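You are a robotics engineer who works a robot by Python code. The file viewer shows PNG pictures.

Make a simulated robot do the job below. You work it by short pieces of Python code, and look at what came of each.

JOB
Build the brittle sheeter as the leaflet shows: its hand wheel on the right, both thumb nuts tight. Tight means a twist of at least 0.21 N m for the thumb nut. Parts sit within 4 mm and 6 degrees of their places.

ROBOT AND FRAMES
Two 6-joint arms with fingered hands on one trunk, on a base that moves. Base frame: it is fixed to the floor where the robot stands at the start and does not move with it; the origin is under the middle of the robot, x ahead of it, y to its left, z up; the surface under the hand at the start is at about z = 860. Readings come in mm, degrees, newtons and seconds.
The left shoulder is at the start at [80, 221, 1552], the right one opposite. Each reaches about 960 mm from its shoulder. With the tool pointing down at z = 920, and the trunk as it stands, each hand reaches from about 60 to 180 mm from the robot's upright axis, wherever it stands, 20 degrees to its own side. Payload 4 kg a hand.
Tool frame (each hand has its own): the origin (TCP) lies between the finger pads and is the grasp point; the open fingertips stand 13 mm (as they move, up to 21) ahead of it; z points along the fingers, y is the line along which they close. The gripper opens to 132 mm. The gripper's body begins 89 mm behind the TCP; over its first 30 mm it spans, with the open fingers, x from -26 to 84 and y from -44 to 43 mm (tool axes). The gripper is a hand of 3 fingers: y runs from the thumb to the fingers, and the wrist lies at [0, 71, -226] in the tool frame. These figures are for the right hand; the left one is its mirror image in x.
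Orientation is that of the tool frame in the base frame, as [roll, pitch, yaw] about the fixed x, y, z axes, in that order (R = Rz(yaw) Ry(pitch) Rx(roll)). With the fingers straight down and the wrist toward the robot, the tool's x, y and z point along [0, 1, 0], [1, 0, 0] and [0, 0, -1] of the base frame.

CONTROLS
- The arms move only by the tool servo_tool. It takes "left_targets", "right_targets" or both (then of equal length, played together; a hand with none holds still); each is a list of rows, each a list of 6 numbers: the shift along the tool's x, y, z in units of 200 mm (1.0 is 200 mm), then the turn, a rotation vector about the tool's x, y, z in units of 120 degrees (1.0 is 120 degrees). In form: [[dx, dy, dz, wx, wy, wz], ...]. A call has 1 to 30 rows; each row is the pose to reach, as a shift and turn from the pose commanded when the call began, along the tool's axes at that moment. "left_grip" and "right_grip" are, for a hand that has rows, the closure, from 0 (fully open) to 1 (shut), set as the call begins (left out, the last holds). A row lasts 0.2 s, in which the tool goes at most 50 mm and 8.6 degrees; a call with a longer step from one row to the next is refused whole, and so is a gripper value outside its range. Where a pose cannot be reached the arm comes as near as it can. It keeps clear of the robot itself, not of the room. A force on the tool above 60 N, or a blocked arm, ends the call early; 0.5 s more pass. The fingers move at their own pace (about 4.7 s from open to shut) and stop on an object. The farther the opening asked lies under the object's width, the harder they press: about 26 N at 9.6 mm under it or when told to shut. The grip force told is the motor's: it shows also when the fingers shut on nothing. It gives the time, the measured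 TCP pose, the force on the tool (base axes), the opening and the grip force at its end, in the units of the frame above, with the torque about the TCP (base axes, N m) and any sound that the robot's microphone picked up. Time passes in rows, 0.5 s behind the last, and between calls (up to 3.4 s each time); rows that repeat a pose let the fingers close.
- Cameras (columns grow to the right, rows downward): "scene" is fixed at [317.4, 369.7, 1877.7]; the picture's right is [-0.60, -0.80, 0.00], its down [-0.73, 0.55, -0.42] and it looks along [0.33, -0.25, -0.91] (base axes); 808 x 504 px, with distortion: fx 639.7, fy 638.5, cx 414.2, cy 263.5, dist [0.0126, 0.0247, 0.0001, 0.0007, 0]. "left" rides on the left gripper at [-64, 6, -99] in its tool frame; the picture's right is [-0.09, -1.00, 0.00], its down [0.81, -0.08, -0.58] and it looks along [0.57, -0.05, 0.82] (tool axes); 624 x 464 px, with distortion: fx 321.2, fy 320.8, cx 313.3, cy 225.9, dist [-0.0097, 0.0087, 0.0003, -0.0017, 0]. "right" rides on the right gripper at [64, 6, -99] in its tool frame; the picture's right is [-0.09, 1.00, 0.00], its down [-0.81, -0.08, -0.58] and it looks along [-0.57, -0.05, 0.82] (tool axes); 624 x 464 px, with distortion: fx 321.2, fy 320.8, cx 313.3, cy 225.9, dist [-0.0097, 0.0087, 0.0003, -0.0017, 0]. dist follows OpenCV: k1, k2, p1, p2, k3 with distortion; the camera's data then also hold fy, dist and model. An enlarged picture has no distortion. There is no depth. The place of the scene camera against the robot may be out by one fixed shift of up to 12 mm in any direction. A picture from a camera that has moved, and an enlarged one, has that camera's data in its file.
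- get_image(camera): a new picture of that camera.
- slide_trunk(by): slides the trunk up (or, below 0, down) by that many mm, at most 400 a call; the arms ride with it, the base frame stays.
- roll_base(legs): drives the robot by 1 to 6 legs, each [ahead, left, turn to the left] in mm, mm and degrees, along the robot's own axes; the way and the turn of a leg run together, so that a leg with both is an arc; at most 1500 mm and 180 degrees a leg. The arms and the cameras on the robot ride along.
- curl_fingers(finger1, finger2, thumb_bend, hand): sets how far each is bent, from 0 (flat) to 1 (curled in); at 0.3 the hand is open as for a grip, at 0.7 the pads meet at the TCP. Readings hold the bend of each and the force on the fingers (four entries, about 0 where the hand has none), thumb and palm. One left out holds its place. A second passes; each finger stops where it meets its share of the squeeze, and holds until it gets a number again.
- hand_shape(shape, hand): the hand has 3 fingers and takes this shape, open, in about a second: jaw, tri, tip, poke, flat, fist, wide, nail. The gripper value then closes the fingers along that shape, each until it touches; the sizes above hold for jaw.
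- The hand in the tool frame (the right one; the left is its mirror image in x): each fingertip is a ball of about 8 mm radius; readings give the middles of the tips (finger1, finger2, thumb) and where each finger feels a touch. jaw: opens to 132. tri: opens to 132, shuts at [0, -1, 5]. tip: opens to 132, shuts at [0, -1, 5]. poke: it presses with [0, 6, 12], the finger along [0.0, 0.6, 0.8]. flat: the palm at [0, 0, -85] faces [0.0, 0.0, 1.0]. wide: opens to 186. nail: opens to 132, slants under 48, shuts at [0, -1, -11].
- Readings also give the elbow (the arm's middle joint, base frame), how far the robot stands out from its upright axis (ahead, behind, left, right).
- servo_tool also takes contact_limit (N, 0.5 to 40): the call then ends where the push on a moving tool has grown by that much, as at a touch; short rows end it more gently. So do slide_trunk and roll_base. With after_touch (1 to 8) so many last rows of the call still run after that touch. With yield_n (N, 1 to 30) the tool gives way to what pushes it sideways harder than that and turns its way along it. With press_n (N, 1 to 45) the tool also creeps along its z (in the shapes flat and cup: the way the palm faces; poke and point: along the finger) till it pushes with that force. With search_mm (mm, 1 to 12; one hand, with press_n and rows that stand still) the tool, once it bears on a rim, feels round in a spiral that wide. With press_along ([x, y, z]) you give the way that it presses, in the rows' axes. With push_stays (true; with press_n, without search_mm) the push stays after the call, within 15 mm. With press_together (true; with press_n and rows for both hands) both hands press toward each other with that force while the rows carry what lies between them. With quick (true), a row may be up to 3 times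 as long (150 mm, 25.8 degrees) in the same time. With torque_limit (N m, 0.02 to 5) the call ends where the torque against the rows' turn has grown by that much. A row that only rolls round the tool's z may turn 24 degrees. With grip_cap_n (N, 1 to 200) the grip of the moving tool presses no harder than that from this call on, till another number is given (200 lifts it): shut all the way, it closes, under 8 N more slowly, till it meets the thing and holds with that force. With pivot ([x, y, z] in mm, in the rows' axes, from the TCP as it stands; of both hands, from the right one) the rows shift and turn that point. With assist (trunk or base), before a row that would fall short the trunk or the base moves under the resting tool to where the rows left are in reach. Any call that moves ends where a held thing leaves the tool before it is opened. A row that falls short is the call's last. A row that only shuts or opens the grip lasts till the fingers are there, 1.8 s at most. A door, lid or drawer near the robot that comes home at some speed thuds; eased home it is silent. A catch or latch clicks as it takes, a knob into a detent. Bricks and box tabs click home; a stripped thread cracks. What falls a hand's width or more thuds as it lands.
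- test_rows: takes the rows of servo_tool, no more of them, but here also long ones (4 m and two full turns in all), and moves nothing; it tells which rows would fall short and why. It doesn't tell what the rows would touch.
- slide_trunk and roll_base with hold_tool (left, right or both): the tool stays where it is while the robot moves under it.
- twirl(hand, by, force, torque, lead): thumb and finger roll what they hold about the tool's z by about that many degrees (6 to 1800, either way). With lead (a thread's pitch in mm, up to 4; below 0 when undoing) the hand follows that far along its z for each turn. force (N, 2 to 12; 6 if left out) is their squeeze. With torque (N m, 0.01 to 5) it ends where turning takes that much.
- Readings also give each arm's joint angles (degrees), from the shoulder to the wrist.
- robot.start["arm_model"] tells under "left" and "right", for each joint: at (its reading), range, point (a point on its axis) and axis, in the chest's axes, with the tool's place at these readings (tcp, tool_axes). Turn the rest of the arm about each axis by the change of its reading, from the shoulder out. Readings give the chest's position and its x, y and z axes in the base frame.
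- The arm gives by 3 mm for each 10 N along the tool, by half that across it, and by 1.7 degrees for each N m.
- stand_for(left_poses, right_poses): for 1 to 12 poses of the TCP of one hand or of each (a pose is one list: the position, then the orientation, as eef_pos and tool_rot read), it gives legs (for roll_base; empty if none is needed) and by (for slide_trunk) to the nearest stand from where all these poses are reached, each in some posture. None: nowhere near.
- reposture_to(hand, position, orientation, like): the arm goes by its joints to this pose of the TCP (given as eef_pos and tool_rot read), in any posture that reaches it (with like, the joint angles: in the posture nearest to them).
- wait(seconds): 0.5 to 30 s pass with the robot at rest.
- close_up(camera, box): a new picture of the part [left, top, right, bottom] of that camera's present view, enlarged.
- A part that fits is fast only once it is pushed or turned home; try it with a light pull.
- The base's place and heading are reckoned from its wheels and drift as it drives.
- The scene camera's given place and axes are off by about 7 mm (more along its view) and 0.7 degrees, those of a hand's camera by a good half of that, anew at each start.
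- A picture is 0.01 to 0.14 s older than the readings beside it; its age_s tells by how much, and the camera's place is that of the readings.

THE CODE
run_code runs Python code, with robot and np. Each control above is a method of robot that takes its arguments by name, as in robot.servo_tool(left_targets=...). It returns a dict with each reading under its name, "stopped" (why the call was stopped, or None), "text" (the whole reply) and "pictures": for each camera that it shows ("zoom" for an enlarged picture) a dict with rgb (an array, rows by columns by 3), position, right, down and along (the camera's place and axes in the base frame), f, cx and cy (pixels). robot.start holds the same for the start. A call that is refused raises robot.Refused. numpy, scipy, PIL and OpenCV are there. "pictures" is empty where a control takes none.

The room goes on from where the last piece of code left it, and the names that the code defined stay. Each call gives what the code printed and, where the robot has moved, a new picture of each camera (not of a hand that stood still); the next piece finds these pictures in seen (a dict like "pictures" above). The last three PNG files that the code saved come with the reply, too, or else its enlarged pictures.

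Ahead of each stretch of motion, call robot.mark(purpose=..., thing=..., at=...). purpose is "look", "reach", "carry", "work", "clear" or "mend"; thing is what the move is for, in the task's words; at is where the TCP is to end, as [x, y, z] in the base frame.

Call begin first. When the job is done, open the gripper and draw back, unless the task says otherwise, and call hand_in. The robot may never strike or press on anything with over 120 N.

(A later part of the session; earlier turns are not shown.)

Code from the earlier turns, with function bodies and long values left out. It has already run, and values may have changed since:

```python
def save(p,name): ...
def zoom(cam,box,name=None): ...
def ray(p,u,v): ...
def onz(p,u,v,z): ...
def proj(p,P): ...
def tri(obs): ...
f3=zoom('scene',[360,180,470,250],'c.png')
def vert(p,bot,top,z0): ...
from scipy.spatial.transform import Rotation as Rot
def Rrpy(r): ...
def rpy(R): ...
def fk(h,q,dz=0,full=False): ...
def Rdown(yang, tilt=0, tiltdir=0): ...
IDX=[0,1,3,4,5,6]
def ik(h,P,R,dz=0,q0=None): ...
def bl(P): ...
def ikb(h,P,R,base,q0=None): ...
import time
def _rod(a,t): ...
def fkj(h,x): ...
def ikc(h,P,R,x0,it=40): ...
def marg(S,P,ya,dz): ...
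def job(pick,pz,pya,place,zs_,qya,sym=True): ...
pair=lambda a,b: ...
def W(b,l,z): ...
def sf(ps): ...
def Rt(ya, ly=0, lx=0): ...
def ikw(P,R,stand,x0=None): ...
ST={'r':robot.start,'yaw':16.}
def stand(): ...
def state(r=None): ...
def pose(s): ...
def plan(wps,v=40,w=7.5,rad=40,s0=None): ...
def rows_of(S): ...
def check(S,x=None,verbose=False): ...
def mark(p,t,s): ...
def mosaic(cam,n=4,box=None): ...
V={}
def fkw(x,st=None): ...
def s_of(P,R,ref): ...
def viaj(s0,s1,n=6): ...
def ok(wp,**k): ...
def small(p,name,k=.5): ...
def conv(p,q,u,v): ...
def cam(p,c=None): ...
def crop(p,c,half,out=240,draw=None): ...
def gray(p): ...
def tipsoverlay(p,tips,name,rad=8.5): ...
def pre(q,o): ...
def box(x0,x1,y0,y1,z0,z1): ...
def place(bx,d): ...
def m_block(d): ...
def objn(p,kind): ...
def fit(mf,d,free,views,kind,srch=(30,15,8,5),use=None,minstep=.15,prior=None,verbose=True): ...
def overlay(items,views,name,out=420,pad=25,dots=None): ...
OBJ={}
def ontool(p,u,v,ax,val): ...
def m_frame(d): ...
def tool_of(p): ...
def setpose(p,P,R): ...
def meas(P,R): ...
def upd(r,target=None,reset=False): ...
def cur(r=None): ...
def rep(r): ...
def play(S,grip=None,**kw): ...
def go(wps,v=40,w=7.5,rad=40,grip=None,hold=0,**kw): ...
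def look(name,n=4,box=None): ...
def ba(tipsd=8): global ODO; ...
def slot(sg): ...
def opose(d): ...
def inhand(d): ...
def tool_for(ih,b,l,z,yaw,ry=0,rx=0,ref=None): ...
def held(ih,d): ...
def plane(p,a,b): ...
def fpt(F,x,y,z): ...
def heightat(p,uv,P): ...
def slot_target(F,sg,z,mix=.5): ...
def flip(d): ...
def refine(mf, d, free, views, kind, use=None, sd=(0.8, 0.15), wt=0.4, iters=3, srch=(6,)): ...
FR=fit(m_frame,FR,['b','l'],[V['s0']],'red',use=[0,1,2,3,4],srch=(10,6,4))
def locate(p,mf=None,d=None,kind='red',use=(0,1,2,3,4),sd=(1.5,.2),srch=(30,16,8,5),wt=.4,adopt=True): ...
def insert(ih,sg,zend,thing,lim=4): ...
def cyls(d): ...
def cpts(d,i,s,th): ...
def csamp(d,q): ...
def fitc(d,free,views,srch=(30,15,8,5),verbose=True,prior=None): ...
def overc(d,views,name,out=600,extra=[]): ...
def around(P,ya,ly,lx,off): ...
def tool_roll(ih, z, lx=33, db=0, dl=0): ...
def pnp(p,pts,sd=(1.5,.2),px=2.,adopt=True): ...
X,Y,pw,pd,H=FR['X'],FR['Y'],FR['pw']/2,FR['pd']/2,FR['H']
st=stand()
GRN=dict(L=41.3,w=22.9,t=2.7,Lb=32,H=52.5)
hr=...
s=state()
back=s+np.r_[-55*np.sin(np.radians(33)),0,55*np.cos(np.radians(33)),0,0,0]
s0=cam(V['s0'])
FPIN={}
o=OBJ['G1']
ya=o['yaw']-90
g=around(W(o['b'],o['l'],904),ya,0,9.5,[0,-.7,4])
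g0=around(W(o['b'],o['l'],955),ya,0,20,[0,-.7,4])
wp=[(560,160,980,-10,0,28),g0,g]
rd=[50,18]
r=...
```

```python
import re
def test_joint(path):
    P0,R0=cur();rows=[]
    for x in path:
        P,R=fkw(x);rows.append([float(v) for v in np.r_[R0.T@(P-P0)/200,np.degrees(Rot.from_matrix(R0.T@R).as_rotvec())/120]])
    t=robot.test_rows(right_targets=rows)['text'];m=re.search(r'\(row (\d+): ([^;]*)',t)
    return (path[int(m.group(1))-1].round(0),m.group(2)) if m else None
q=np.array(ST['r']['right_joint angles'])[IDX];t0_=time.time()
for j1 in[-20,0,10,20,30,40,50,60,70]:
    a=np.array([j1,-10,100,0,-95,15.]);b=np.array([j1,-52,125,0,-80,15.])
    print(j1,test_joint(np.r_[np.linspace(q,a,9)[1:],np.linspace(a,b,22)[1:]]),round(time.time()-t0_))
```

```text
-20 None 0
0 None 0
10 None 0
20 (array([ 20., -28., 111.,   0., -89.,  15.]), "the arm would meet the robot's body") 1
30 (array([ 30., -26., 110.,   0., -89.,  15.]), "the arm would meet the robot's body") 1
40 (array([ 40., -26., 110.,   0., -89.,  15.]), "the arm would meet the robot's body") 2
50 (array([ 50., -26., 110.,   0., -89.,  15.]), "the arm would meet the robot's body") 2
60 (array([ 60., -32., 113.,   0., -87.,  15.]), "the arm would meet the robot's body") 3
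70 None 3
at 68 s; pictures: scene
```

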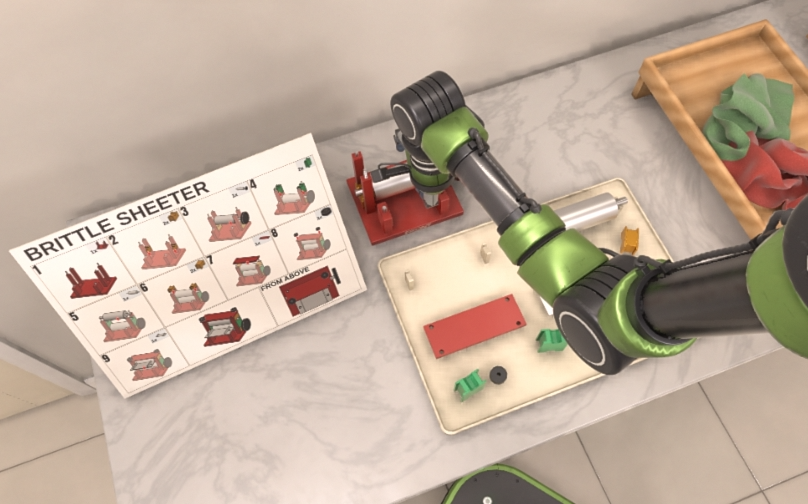

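```python
g=around(W(o['b'],o['l'],904),ya,20,11,[0,-.7,4]);ax=np.array([np.cos(np.radians(o['yaw'])),np.sin(np.radians(o['yaw']))])
g0=around(W(o['b']-25*ax[0],o['l']-25*ax[1],945),ya-8,22,19,[0,-.7,4])
wp=[(520,95,965,-28,20,24),g0,g];rd=[60,15]
check(plan(wp,rad=rd),verbose=True)
if ok(wp,rad=rd):
    mark('reach','green spacer block',g);r=go(wp,rad=rd,hold=1,grip=0.66)
    look('r15');d=fit(m_block,{**o,**GRN},['b','l','z','yaw'],[V['r15']],'green');overlay([m_block(d)],[V['r15']],'a.png',700,100)
```

```text
[[ 724.  207.  987.   -3.    0.   32.   24.    9.   87.    2. -103.   16.]
 [ 697.  192.  984.   -6.    3.   31.   26.    5.   91.    5. -104.   17.]
 [ 664.  174.  980.  -10.    6.   30.   30.   -1.   97.    9. -105.   19.]
 [ 631.  156.  977.  -14.    9.   28.   34.   -6.  102.   12. -104.   19.]
 [ 597.  138.  973.  -18.   12.   27.   39.  -11.  106.   16. -104.   18.]
 [ 564.  119.  970.  -22.   16.   26.   45.  -16.  109.   19. -103.   16.]
 [ 529.  105.  966.  -25.   18.   24.   51.  -21.  112.   21. -103.   11.]
 [ 493.   94.  961.  -27.   20.   23.   58.  -25.  114.   21. -104.    5.]
 [ 456.   89.  956.  -27.   21.   21.   65.  -29.  115.   20. -106.   -3.]
 [ 418.   85.  951.  -26.   22.   20.   73.  -32.  116.   17. -108.  -12.]
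 [ 401.   92.  934.  -22.   21.   16.   73.  -31.  113.   14. -110.  -16.]
 [ 405.  102.  917.  -19.   20.   13.   67.  -28.  108.   13. -111.  -14.]
 [ 407.  107.  908.  -17.   20.   11.   64.  -27.  106.   13. -111.  -14.]]
rows 13 jmin [  24.  -32.   87.    2. -111.  -16.] jmax [  73.    9.  116.   21. -103.   19.] err 0.1
rows 13 jmin [  24.  -32.   87.    2. -111.  -16.] jmax [  73.    9.  116.   21. -103.   19.] err 0.1
t 71.3 stop: None | s [405.36 111.86 910.8  -17.55  20.    11.1 ] inn [-1.2  4.9  3.  -0.2 -0.   0.2] F [ 0.  -0.4 -0.7] M [-0.04, -0.02, 0.01] open 44.3 grip 0.1 ff [0.0, 0.0, 0.1, 0.1, 0.0, 0.1] q [64.4, -27.3, 0.0, 106.1, 13.3, -111.0, -13.8] chest 1585.1
{'b': 407.34, 'l': 105.3, 'z': 858.22, 'yaw': 72.59} n [115] med px 0.51
at 71 s; pictures: scene, right, a.png
```

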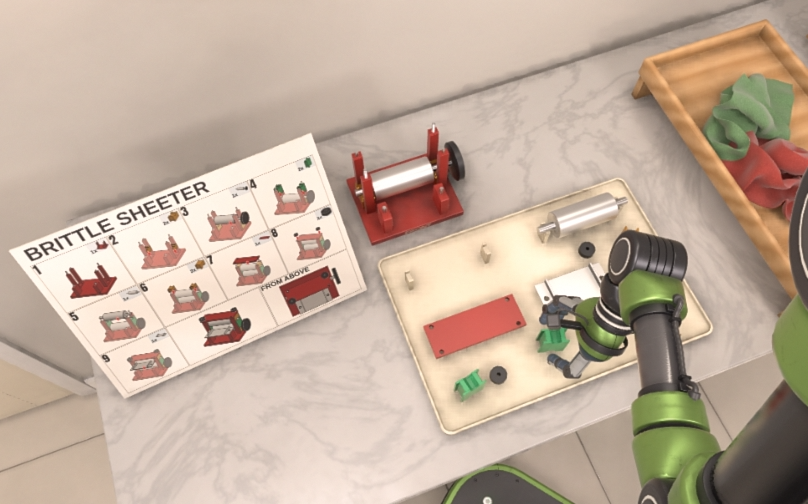

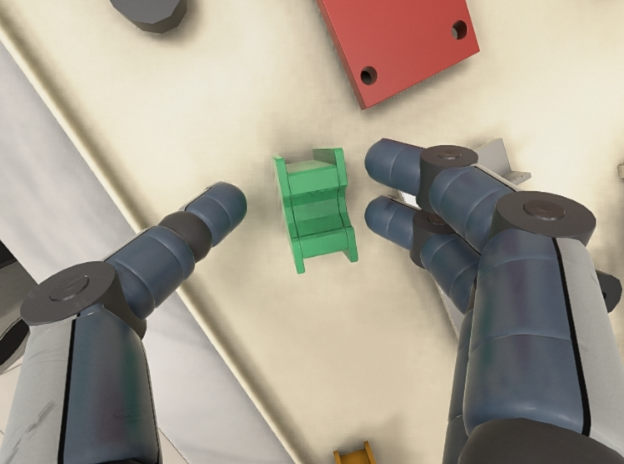

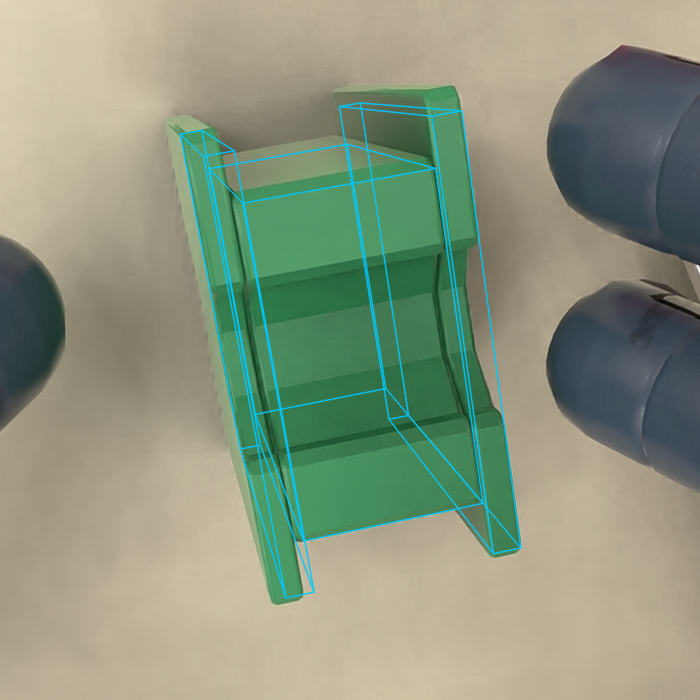

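```python
print(state())
d=fit(m_block,{**o,**GRN,'z':864},['b','l'],[V['r15']],'green',srch=(40,25,15),minstep=.08)
d=fit(m_block,d,['b','l','z','yaw'],[V['r15']],'green',srch=(12,8,5),minstep=.08);overlay([m_block(d)],[V['r15']],'a.png',700,100)
V['s15']=mosaic('scene',6,[330,100,500,260]);hr=fitc(dict(hr,b=770,l=227.5,z=908.6,rx=0),['b','l','yaw'],[V['s15']],srch=(12,8,5));overc(hr,[V['s15']],'b.png',800)
fit(m_frame,FR,['b','l','yaw'],[V['s15']],'red',use=[0,1,2,3,4],srch=(10,6,4));
```

```text
[404.29 111.76 910.72 -17.56  19.98  11.08]
{'b': 406.71, 'l': 107.69} n [171] med px 2.54
{'b': 406.58, 'l': 107.71, 'z': 863.9, 'yaw': 72.68} n [149] med px 0.78
{'b': 769.32, 'l': 227.74, 'yaw': -0.53} n [289] med px 1.03
{'b': 769.9, 'l': 227.03, 'yaw': -0.43} n [226] med px 0.54
at 71 s; pictures: a.png, b.png
```

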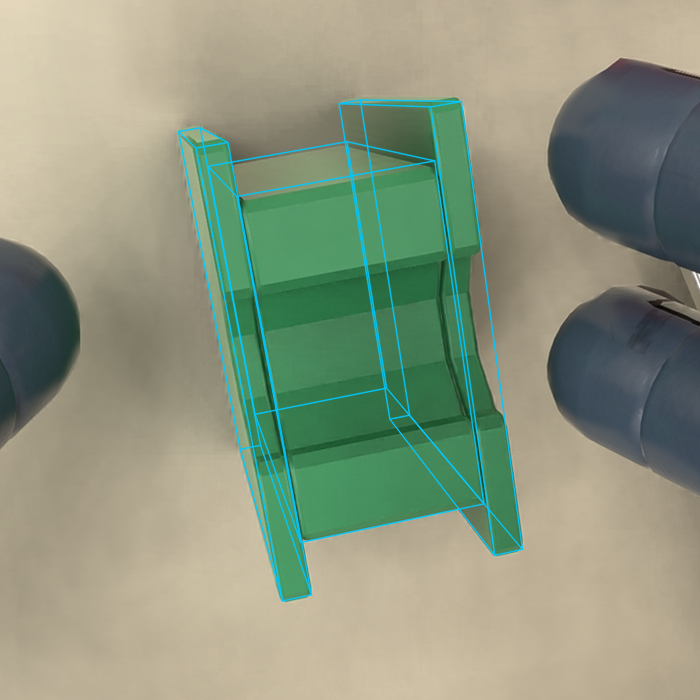

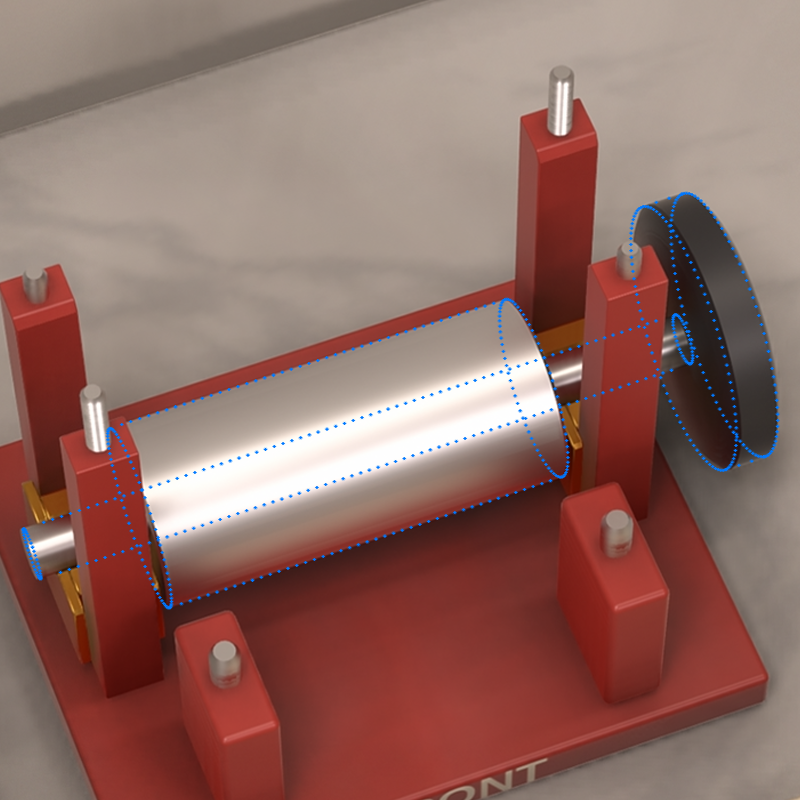

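```python
g=around(W(d['b'],d['l'],d['z']+40),d['yaw']-90,20,11,[0,-.7,4])
r=go([g],grip=1.0,hold=5,grip_cap_n=14);print(r['right_fingertips'])
look('g',4,[180,90,440,320]);hb=fit(m_block,dict(d,rx=0,ry=0),['b','l','z','yaw','rx','ry'],[V['g']],'green',srch=(20,12,8,5),minstep=.08);ih=inhand(hb);print(ih[0])
s=state();t=tool_for(ih,*slot(-1),991,FR['yaw'],ref=-90);t0=t+[0,0,30,0,0,0];print(t)
wp=[s+[-2,-10,35,-10,0,6],(470,80,985,-65,20,17),(680,140,1065,-88,20,11),t0,t];rd=[15,40,50,10]
if min(r['right_finger forces'][:2])>2 and ok(wp,rad=rd):
    mark('carry','green spacer block',t);r=go(wp,rad=rd,hold=1)
    look('r16');V['s16']=mosaic('scene',6,[370,80,500,230]);locate(V['r16'],use=(0,1,2,3,4))
    hb=fit(m_block,held(ih,hb),['b','l','z','yaw','rx','ry'],[V['r16']],'green',srch=(25,15,8,5),minstep=.08);print(inhand(hb)[0],slot(-1))
    hs=fit(m_block,hb,['b','l','rx','ry'],[V['s16']],'green',srch=(10,6,4),minstep=.08)
    overlay([m_block(hb),m_frame(FR)],[V['r16'],V['s16']],'b.png',650,90);overlay([m_frame(FR)],[V['r16']],'a.png',1100,0)
```

```text
t 73.9 stop: None | s [406.66 105.84 906.99 -17.22  20.    11.04] inn [ 1.6 -1.6 -2.  -0.   0.  -0.3] F [-0.3  0.6  0.4] M [0.01, -0.02, -0.02] open 21.1 grip 13.8 ff [6.1, 6.7, 0.0, 0.1, 13.3, 0.0] q [65.8, -26.1, 0.0, 104.6, 12.2, -111.1, -15.8] chest 1585.1
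    {'left_mean force': [-0.09, -0.08, 0.19], 'right_mean force': [-0.2, 0.09, 0.21], 'right_touch': [[12.1, 12.6, 4.0], [-11.0, 12.4, 3.6], [0.2, -11.7, 4.5]]}
[[11.5, 16.8, 5.3], [-11.3, 17.5, 5.0], [0.0, -17.8, 2.7]]
{'b': 407.49, 'l': 108.15, 'z': 865.61, 'yaw': 72.01, 'rx': -0.21, 'ry': -0.08} n [210] med px 0.39
[-11.5   -7.27  39.03]
[ 766.73  159.07 1032.24  -89.87   19.9    10.79]
rows 17 jmin [  35.  -33.   90.   14. -111.  -13.] jmax [ 70.  11. 122.  31. -81.  90.] err 0.1
right hand would fall short: row 8, 9, 10, 11, 12, 13, 14, 15, 16, 17 (row 8: the arm would meet the robot's body; short by 26.0 mm and 6.0 degrees; another posture of the arm reaches the last pose; with assist the robot looks for a place from which the rows are in reach)
right fingertips at the last pose, as now bent (base frame): [[789.0, -80.0, 1033.0], [767.0, -74.0, 1025.0], [789.0, -44.0, 1025.0]]
at 74 s; pictures: scene, right, 639_zoom.png, 640_zoom.png, 641_zoom.png
```

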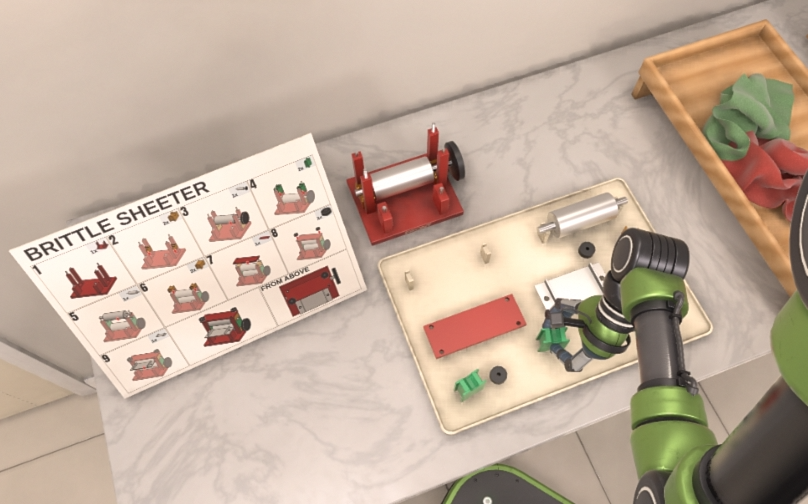

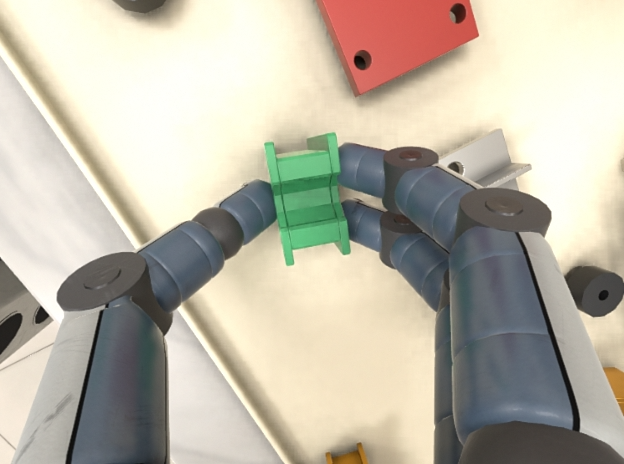

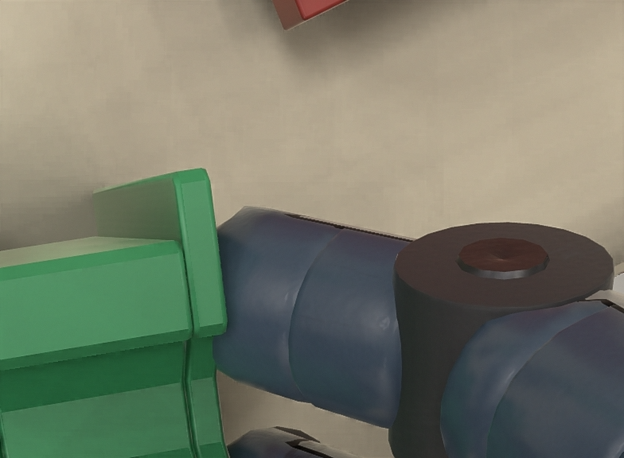

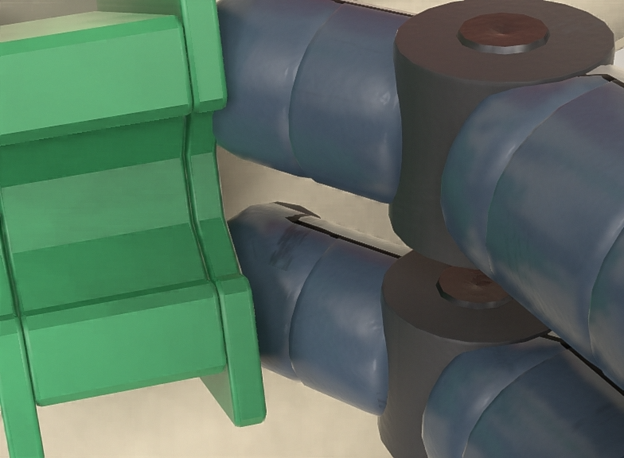

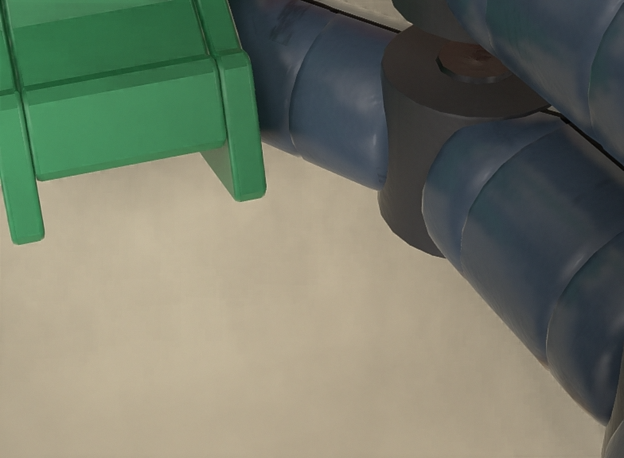

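```python
wp=[s+[-2,-12,38,-6,1,7],(525,78,985,-40,20,21),(680,135,1065,-84,20,12),t0,t];rd=[15,40,50,10]
def gauge(name,sg,kind,sbox):
    global hb,ih
    look(name);V['s'+name]=sv=mosaic('scene',6,sbox);locate(V[name],use=(0,1,2,3,4))
    hb=fit(m_block,held(ih,hb),['b','l','z','yaw','rx','ry'],[V[name]],kind,srch=(25,15,8,5),minstep=.08);ih=inhand(hb);print(ih[0],slot(sg))
    hs=fit(m_block,hb,['b','l'],[sv],kind,srch=(10,6,4),minstep=.08)
    overlay([m_block(hb),m_frame(FR)],[V[name],sv],'b.png',650,90);overlay([m_frame(FR)],[V[name]],'a.png',1100,0)
if ok(wp,rad=rd):
    mark('carry','green spacer block',t);r=go(wp,rad=rd,hold=1);gauge('r16',-1,'green',[370,80,500,230])
```

```text
rows 15 jmin [  35.  -31.   90.   13. -111.  -14.] jmax [ 70.  11. 116.  31. -81.  89.] err 0.0
t 78.5 stop: None | s [ 766.8   158.45 1032.21  -89.91   19.88   10.79] inn [ 0.3 -2.5 -0.1 -0.1 -0.1  0.2] F [ 0.3  0.1 -0.8] M [-0.01, 0.02, -0.02] open 21.1 grip 14.4 ff [6.4, 6.7, 0.0, 0.1, 12.9, 0.0] q [35.2, 10.7, 0.0, 90.7, 29.0, -81.7, 87.4] chest 1586.0
    {'right_touch': [[12.0, 11.7, 4.1], [-10.8, 11.3, 4.3], [0.8, -11.7, 3.4]]}
locate [ 0.54 -1.41 -0.82  0.01  0.02 -0.06] n 166 med 0.41
{'b': 769.67, 'l': 156.77, 'z': 990.1, 'yaw': -0.71, 'rx': 0.13, 'ry': 0.41} n [193] med px 0.36
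[-11.61  -7.59  38.78] [769.43 158.91]
{'b': 769.02, 'l': 156.11} n [39] med px 0.47
at 79 s; pictures: scene, right, b.png, a.png
```

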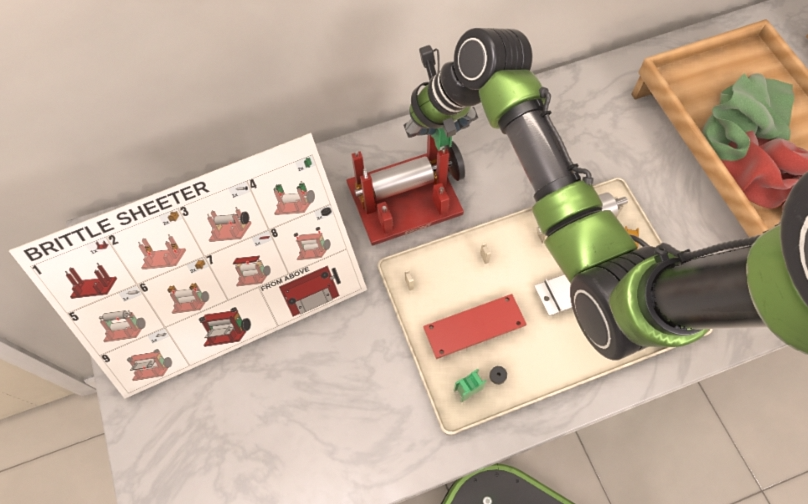

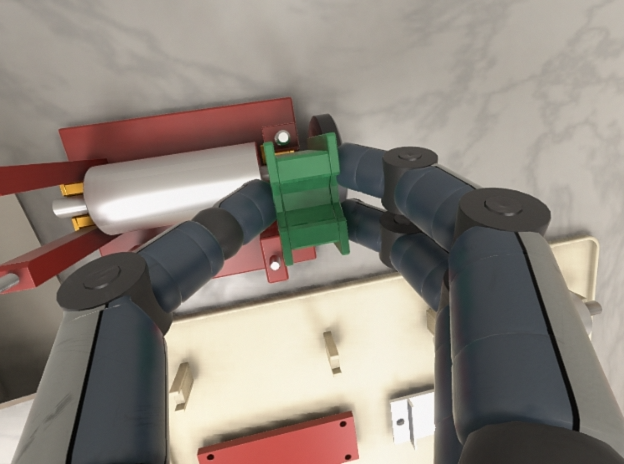

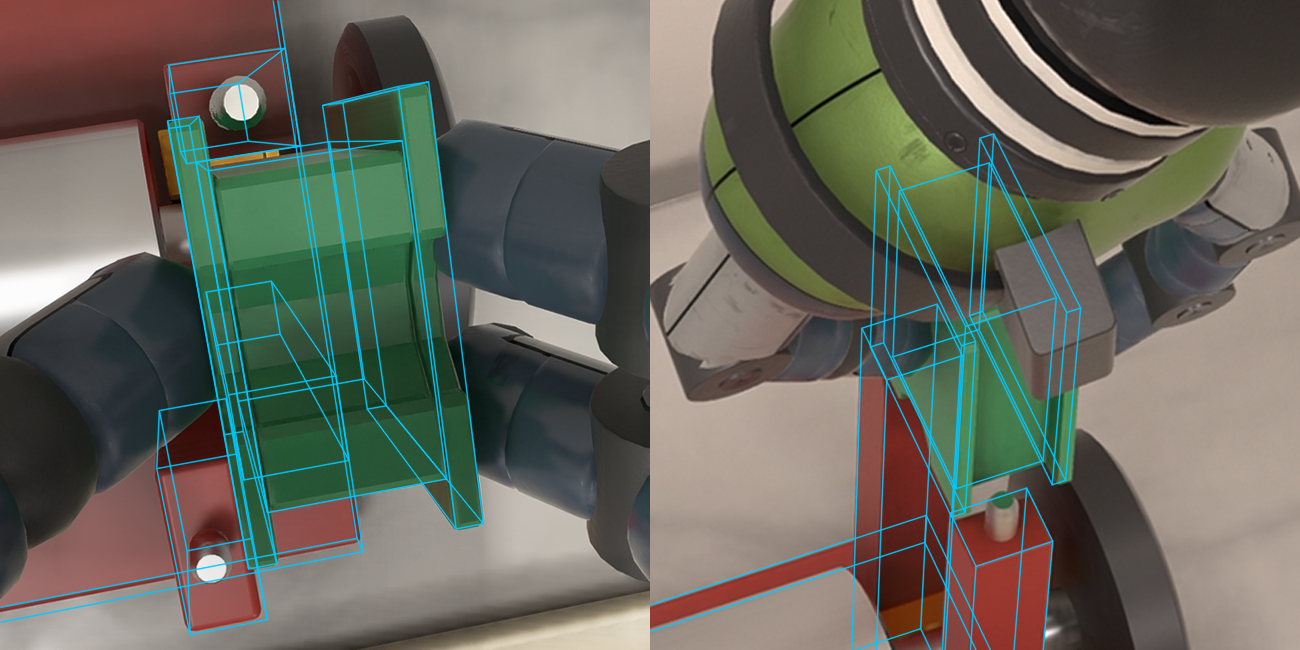

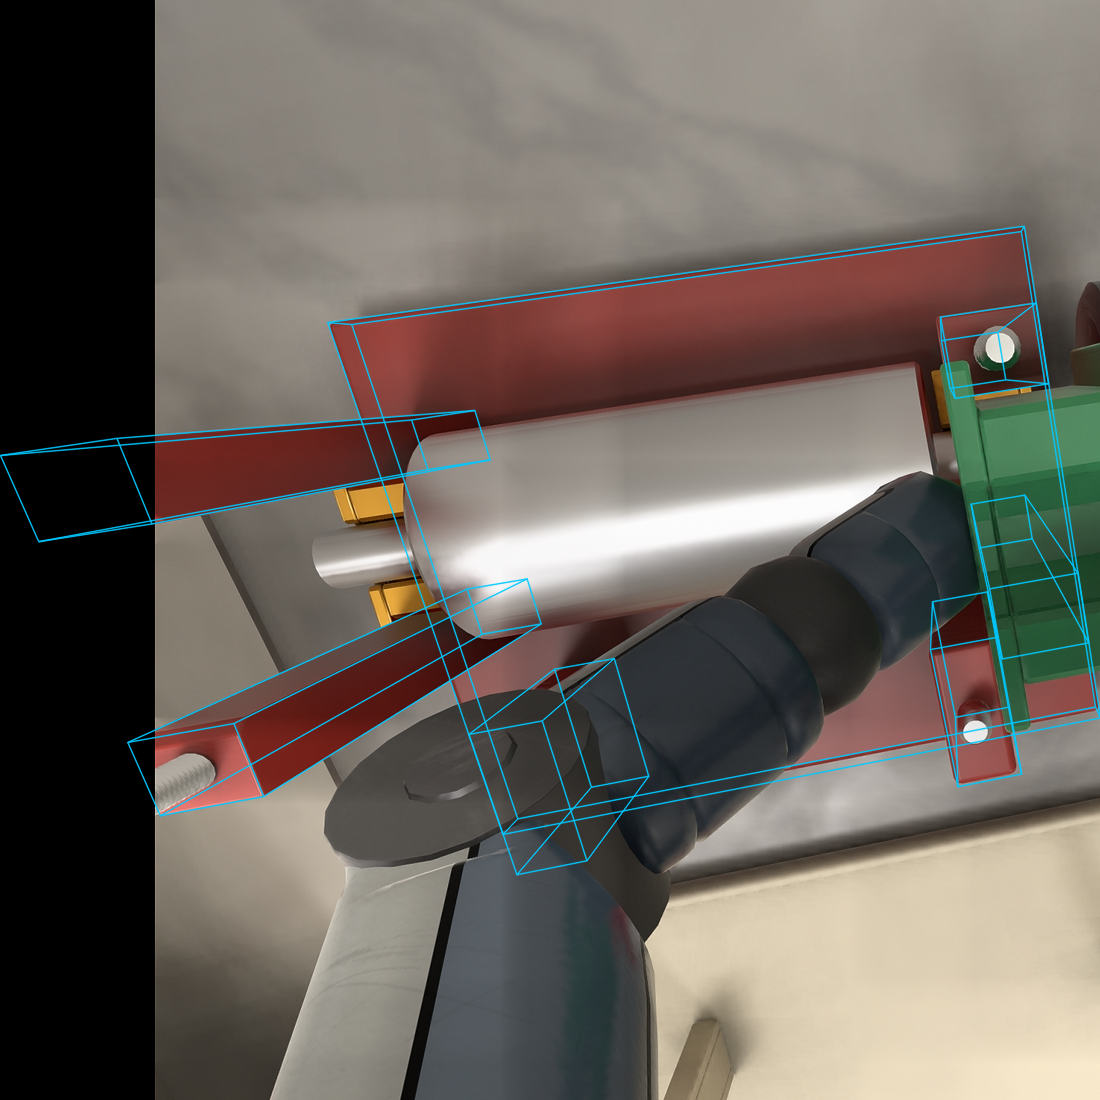

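```python
hb.update(b=769.4,l=156.55);ih=inhand(hb)
r=insert(ih,-1,912.5,'green spacer block')
a=zoom('scene',[390,110,490,230],'b.png')
```

```text
t 81.4 stop: stopped in row 12 (right hand): the force on the tool changed by as much as was asked; the commanded pose now lies on the row's line, as far along as the tool got | s [767.31 159.12 990.46 -89.95  20.1   10.9 ] inn [ 0.4  0.1 36.9 -0.  -0.2  0.1] F [-1.5  1.  -1.4] M [0.03, 0.03, 0.03] open 21.1 grip 13.9 ff [6.3, 6.3, 0.0, 0.1, 13.8, 0.0] q [34.9, 10.5, 0.0, 84.0, 29.5, -75.2, 84.0] chest 1586.0
    {'right_touch': [[11.8, 11.5, 3.5], [-10.6, 10.7, 4.1], [-0.3, -11.9, 4.1]], 'stopped in row 12 (right hand)': "the force on the tool changed by as much as was asked; the commanded pose now lies on the row's line, as far along as the tool got"}
at 81 s; pictures: scene, right, b.png
```

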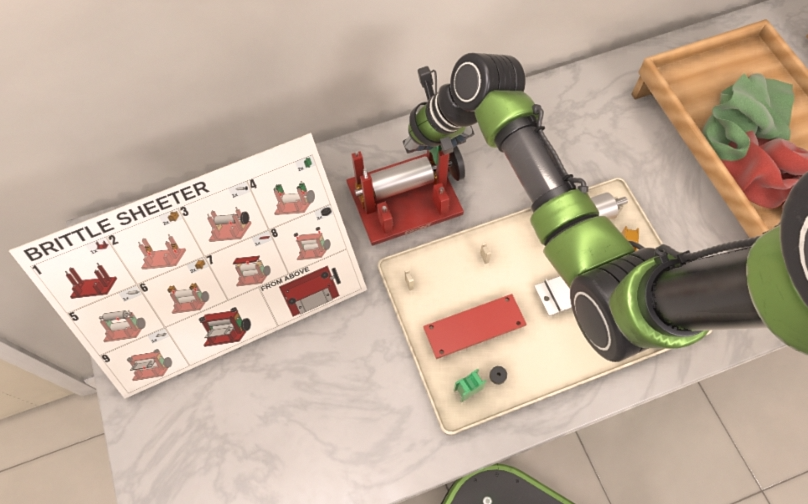

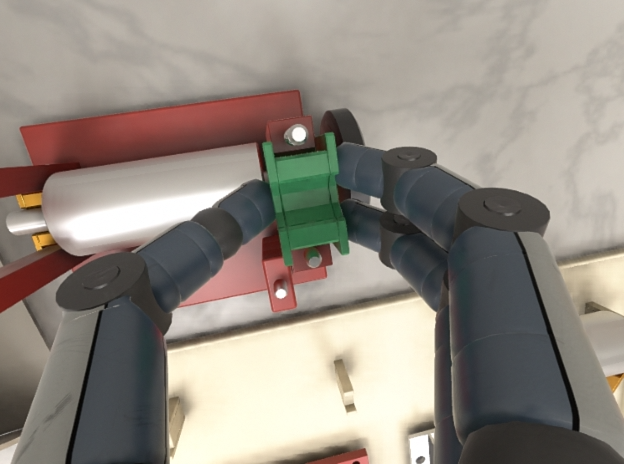

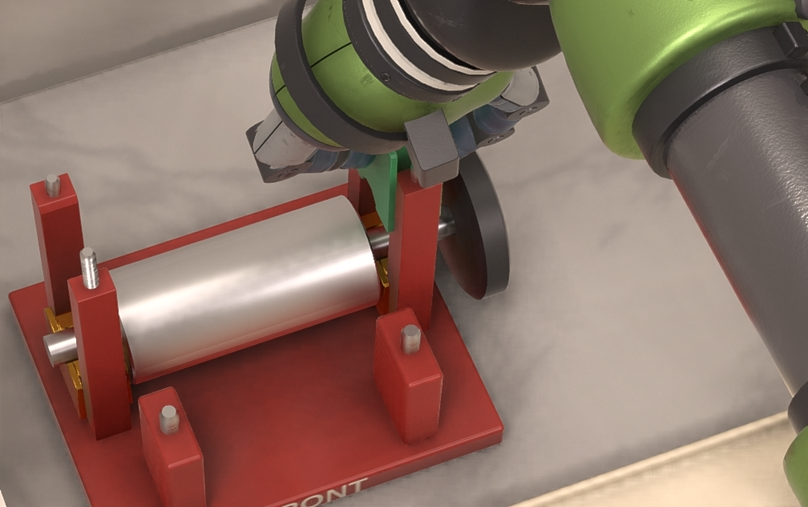

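```python
gauge('r17',-1,'green',[370,80,500,230]);a=zoom('right',[240,100,380,285],'c.png')
fit(m_frame,FR,['b','l'],[V['sr17']],'red',use=[2,3,4],srch=(10,6,4));
```

```text
locate [ 0.99  0.24  2.55  0.11  0.12 -0.02] n 133 med 0.17
{'b': 769.81, 'l': 159.51, 'z': 952.39, 'yaw': -0.58, 'rx': 0.28, 'ry': 0.72} n [187] med px 0.51
[-11.8   -7.97  38.34] [769.43 158.91]
{'b': 769.97, 'l': 159.89} n [14] med px 0.18
{'b': 769.72, 'l': 227.2} n [89] med px 0.24
at 81 s; pictures: b.png, a.png, c.png
```

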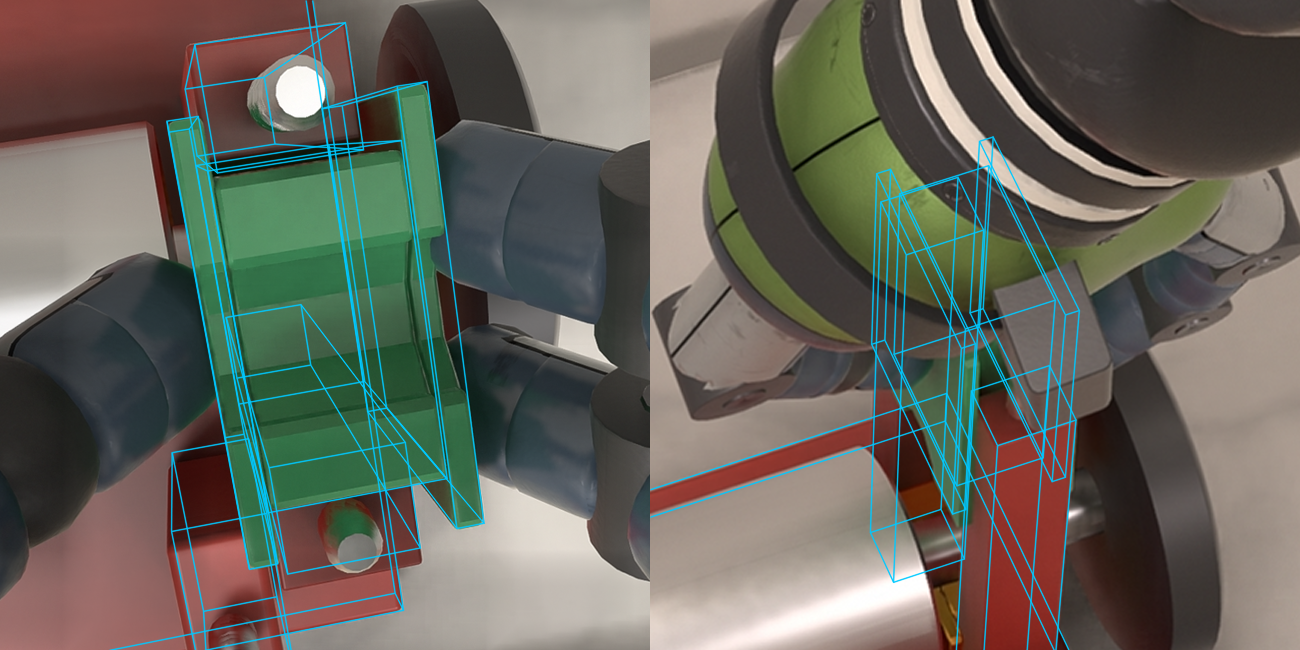

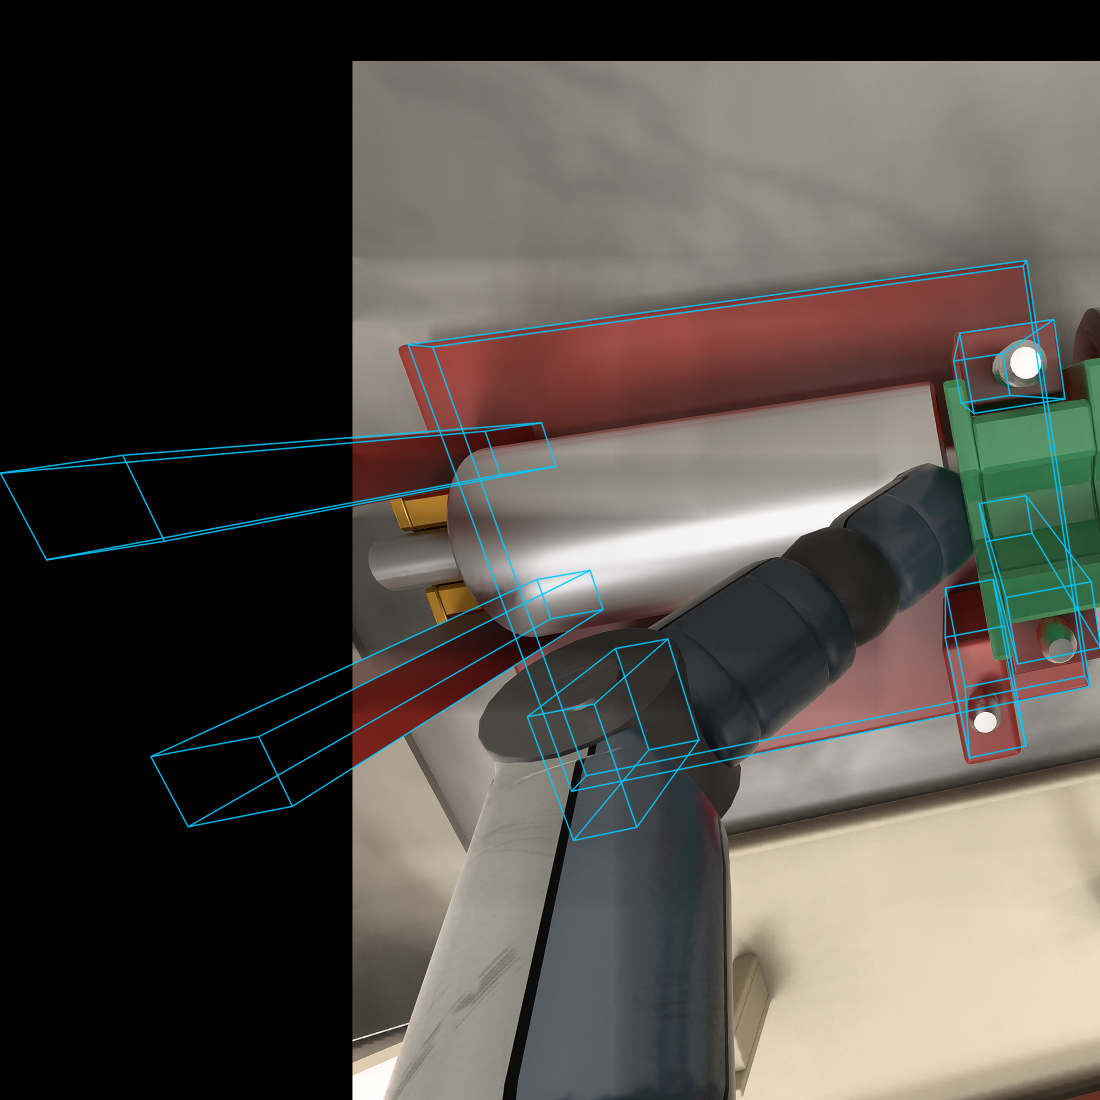

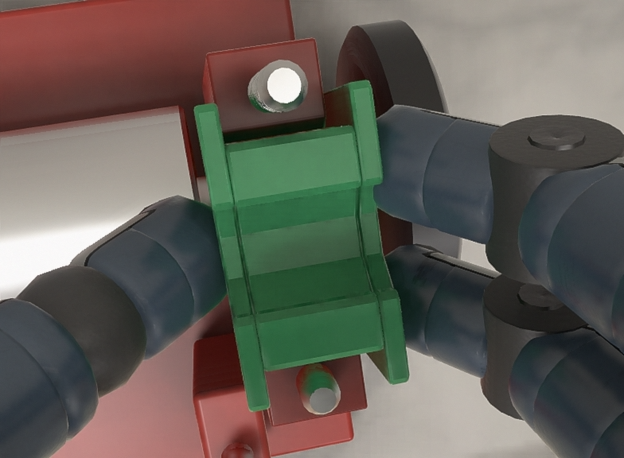

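```python
P,R=cur();ST['C']=(P-[0,0,2.3],R);ST['var']=.3
T=lambda z:tool_for(ih,slot(-1)[0]-0.2,slot(-1)[1]+.6,z,FR['yaw'],ry=.2)
print(state(),T(947))
r=go([T(947),T(912.5)],v=5,rad=1,contact_limit=5)
a=zoom('scene',[390,110,490,230],'b.png')
```

```text
[767.54 158.87 990.93 -90.01  19.95  10.81] [766.59 159.08 987.81 -89.87  20.47  11.12]
t 83.7 stop: None | s [766.79 159.42 953.2  -89.84  20.53  11.17] inn [ 0.8  1.3 -0.4 -0.1  0.2 -0.1] F [-1.8  0.6 -0.1] M [0.02, 0.0, 0.03] open 21.1 grip 13.8 ff [6.4, 6.7, 0.0, 0.0, 13.2, 0.0] q [34.6, 10.7, 0.0, 77.4, 30.2, -69.0, 80.6] chest 1585.0
    {'right_touch': [[11.2, 11.1, 4.4], [-11.3, 10.7, 3.6], [-0.4, -11.7, 3.7]]}
at 84 s; pictures: scene, right, b.png
```

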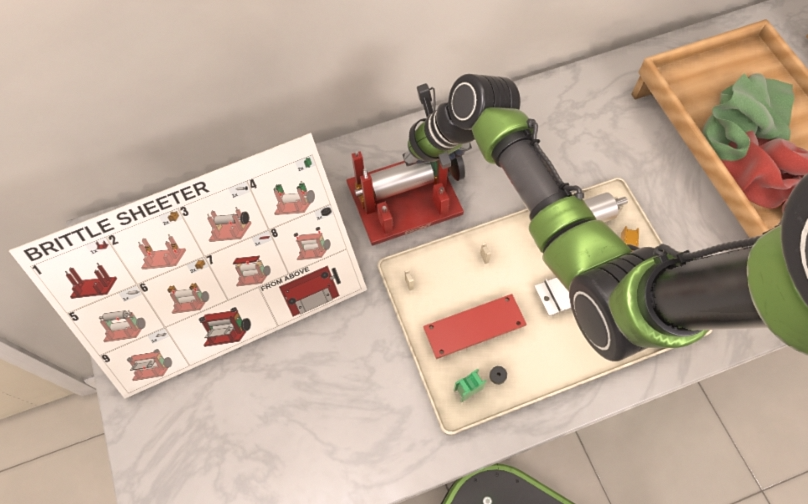

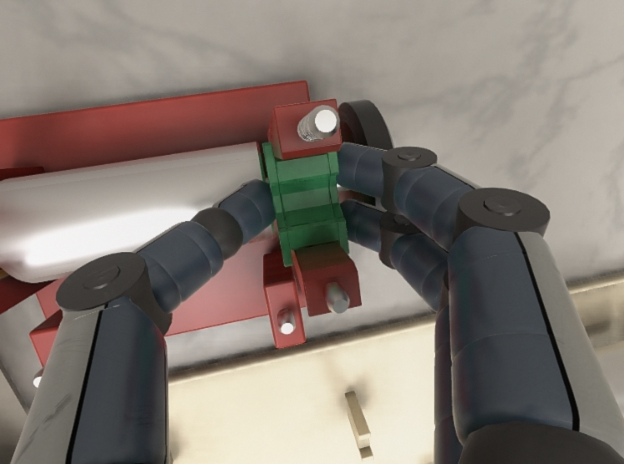

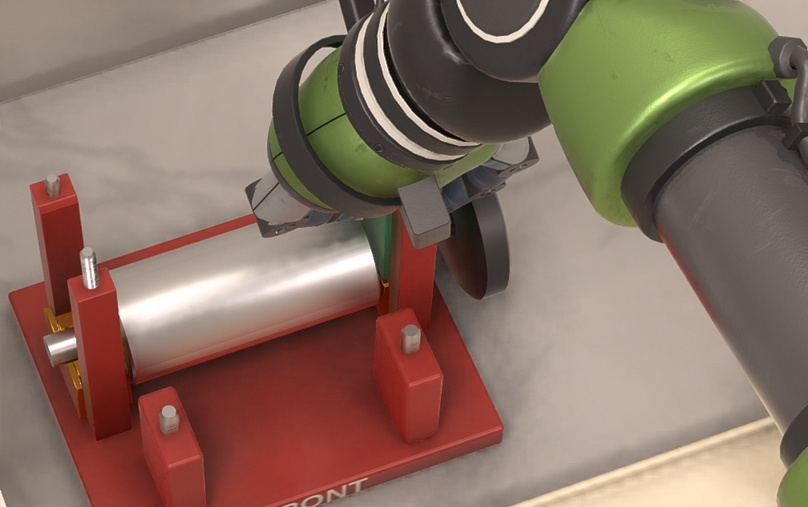

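```python
s=state();o=dict(OBJ['G2'],b=387.5,l=260.8,z=864.3,**GRN);ya=o['yaw']-90
g=around(W(o['b'],o['l'],904),ya,10,6,[0,-.7,4]);g0=around(W(o['b'],o['l'],948),ya-4,10,17,[0,-.7,4])
wp=[s+[0,0,75,0,0,0],(680,185,1020,-65,16,17),(520,265,985,-12,9,25),g0,g];rd=[15,40,50,15]
if ok(wp,rad=rd):
    mark('clear','green spacer block',wp[0]);r=play([s+[0,0,1,0,0,0]],grip=0.745)
    S=plan(wp,rad=rd);mark('reach','green spacer block',g);r=play(np.r_[S,S[-1:]],grip=0.68)
    look('r18');d=fit(m_block,o,['b','l'],[V['r18']],'green',srch=(40,25,15),minstep=.08)
    d=fit(m_block,d,['b','l','z','yaw'],[V['r18']],'green',srch=(12,8,5),minstep=.08);overlay([m_block(d)],[V['r18']],'a.png',600,100)
    V['s18']=mosaic('scene',6,[330,100,500,260]);Fn=fit(m_frame,FR,['b','l','yaw'],[V['s18']],'red',use=[0,1,2,3,4],srch=(10,6,4))
    e=fit(m_block,dict(GRN,b=slot(-1)[0],l=slot(-1)[1],z=908.7,yaw=FR['yaw']),['z'],[V['s18']],'green',srch=(10,6,4));overlay([m_block(e)],[V['s18']],'b.png',700,100)
```

```text
rows 19 jmin [   5.  -27.   80.   18. -112.   19.] jmax [ 34.  11. 117.  29. -71.  86.] err 0.0
t 84.5 stop: None | s [767.45 159.27 953.98 -89.82  20.6   11.2 ] inn [ 2.7 -0.6 -0.9 -0.1  0.3 -0. ] F [ 0.2 -0.8  0.3] M [-0.01, -0.02, -0.01] open 27.9 grip 0.0 ff [0.1, 0.0, 0.1, 0.1, 0.0, 0.0] q [34.7, 10.7, 0.0, 77.4, 30.2, -69.0, 80.5] chest 1584.0
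t 89.8 stop: None | s [387.92 259.89 907.17  10.3    9.98   6.07] inn [ 0.1 -1.1 -3.5 -0.3 -0.1 -0.2] F [-0.1  0.7  0.3] M [-0.01, -0.03, 0.03] open 42.0 grip 0.0 ff [0.0, 0.0, 0.0, 0.1, 0.1, 0.1] q [8.0, -21.1, 0.0, 102.6, 19.5, -110.6, 17.6] chest 1585.9
{'b': 388.13, 'l': 260.52} n [188] med px 2.91
{'b': 388.04, 'l': 261.49, 'z': 866.69, 'yaw': 99.93} n [160] med px 0.66
{'b': 769.95, 'l': 226.99, 'yaw': -0.48} n [216] med px 0.65
{'z': 907.72} n [41] med px 0.5
at 90 s; pictures: scene, right, a.png, b.png
```

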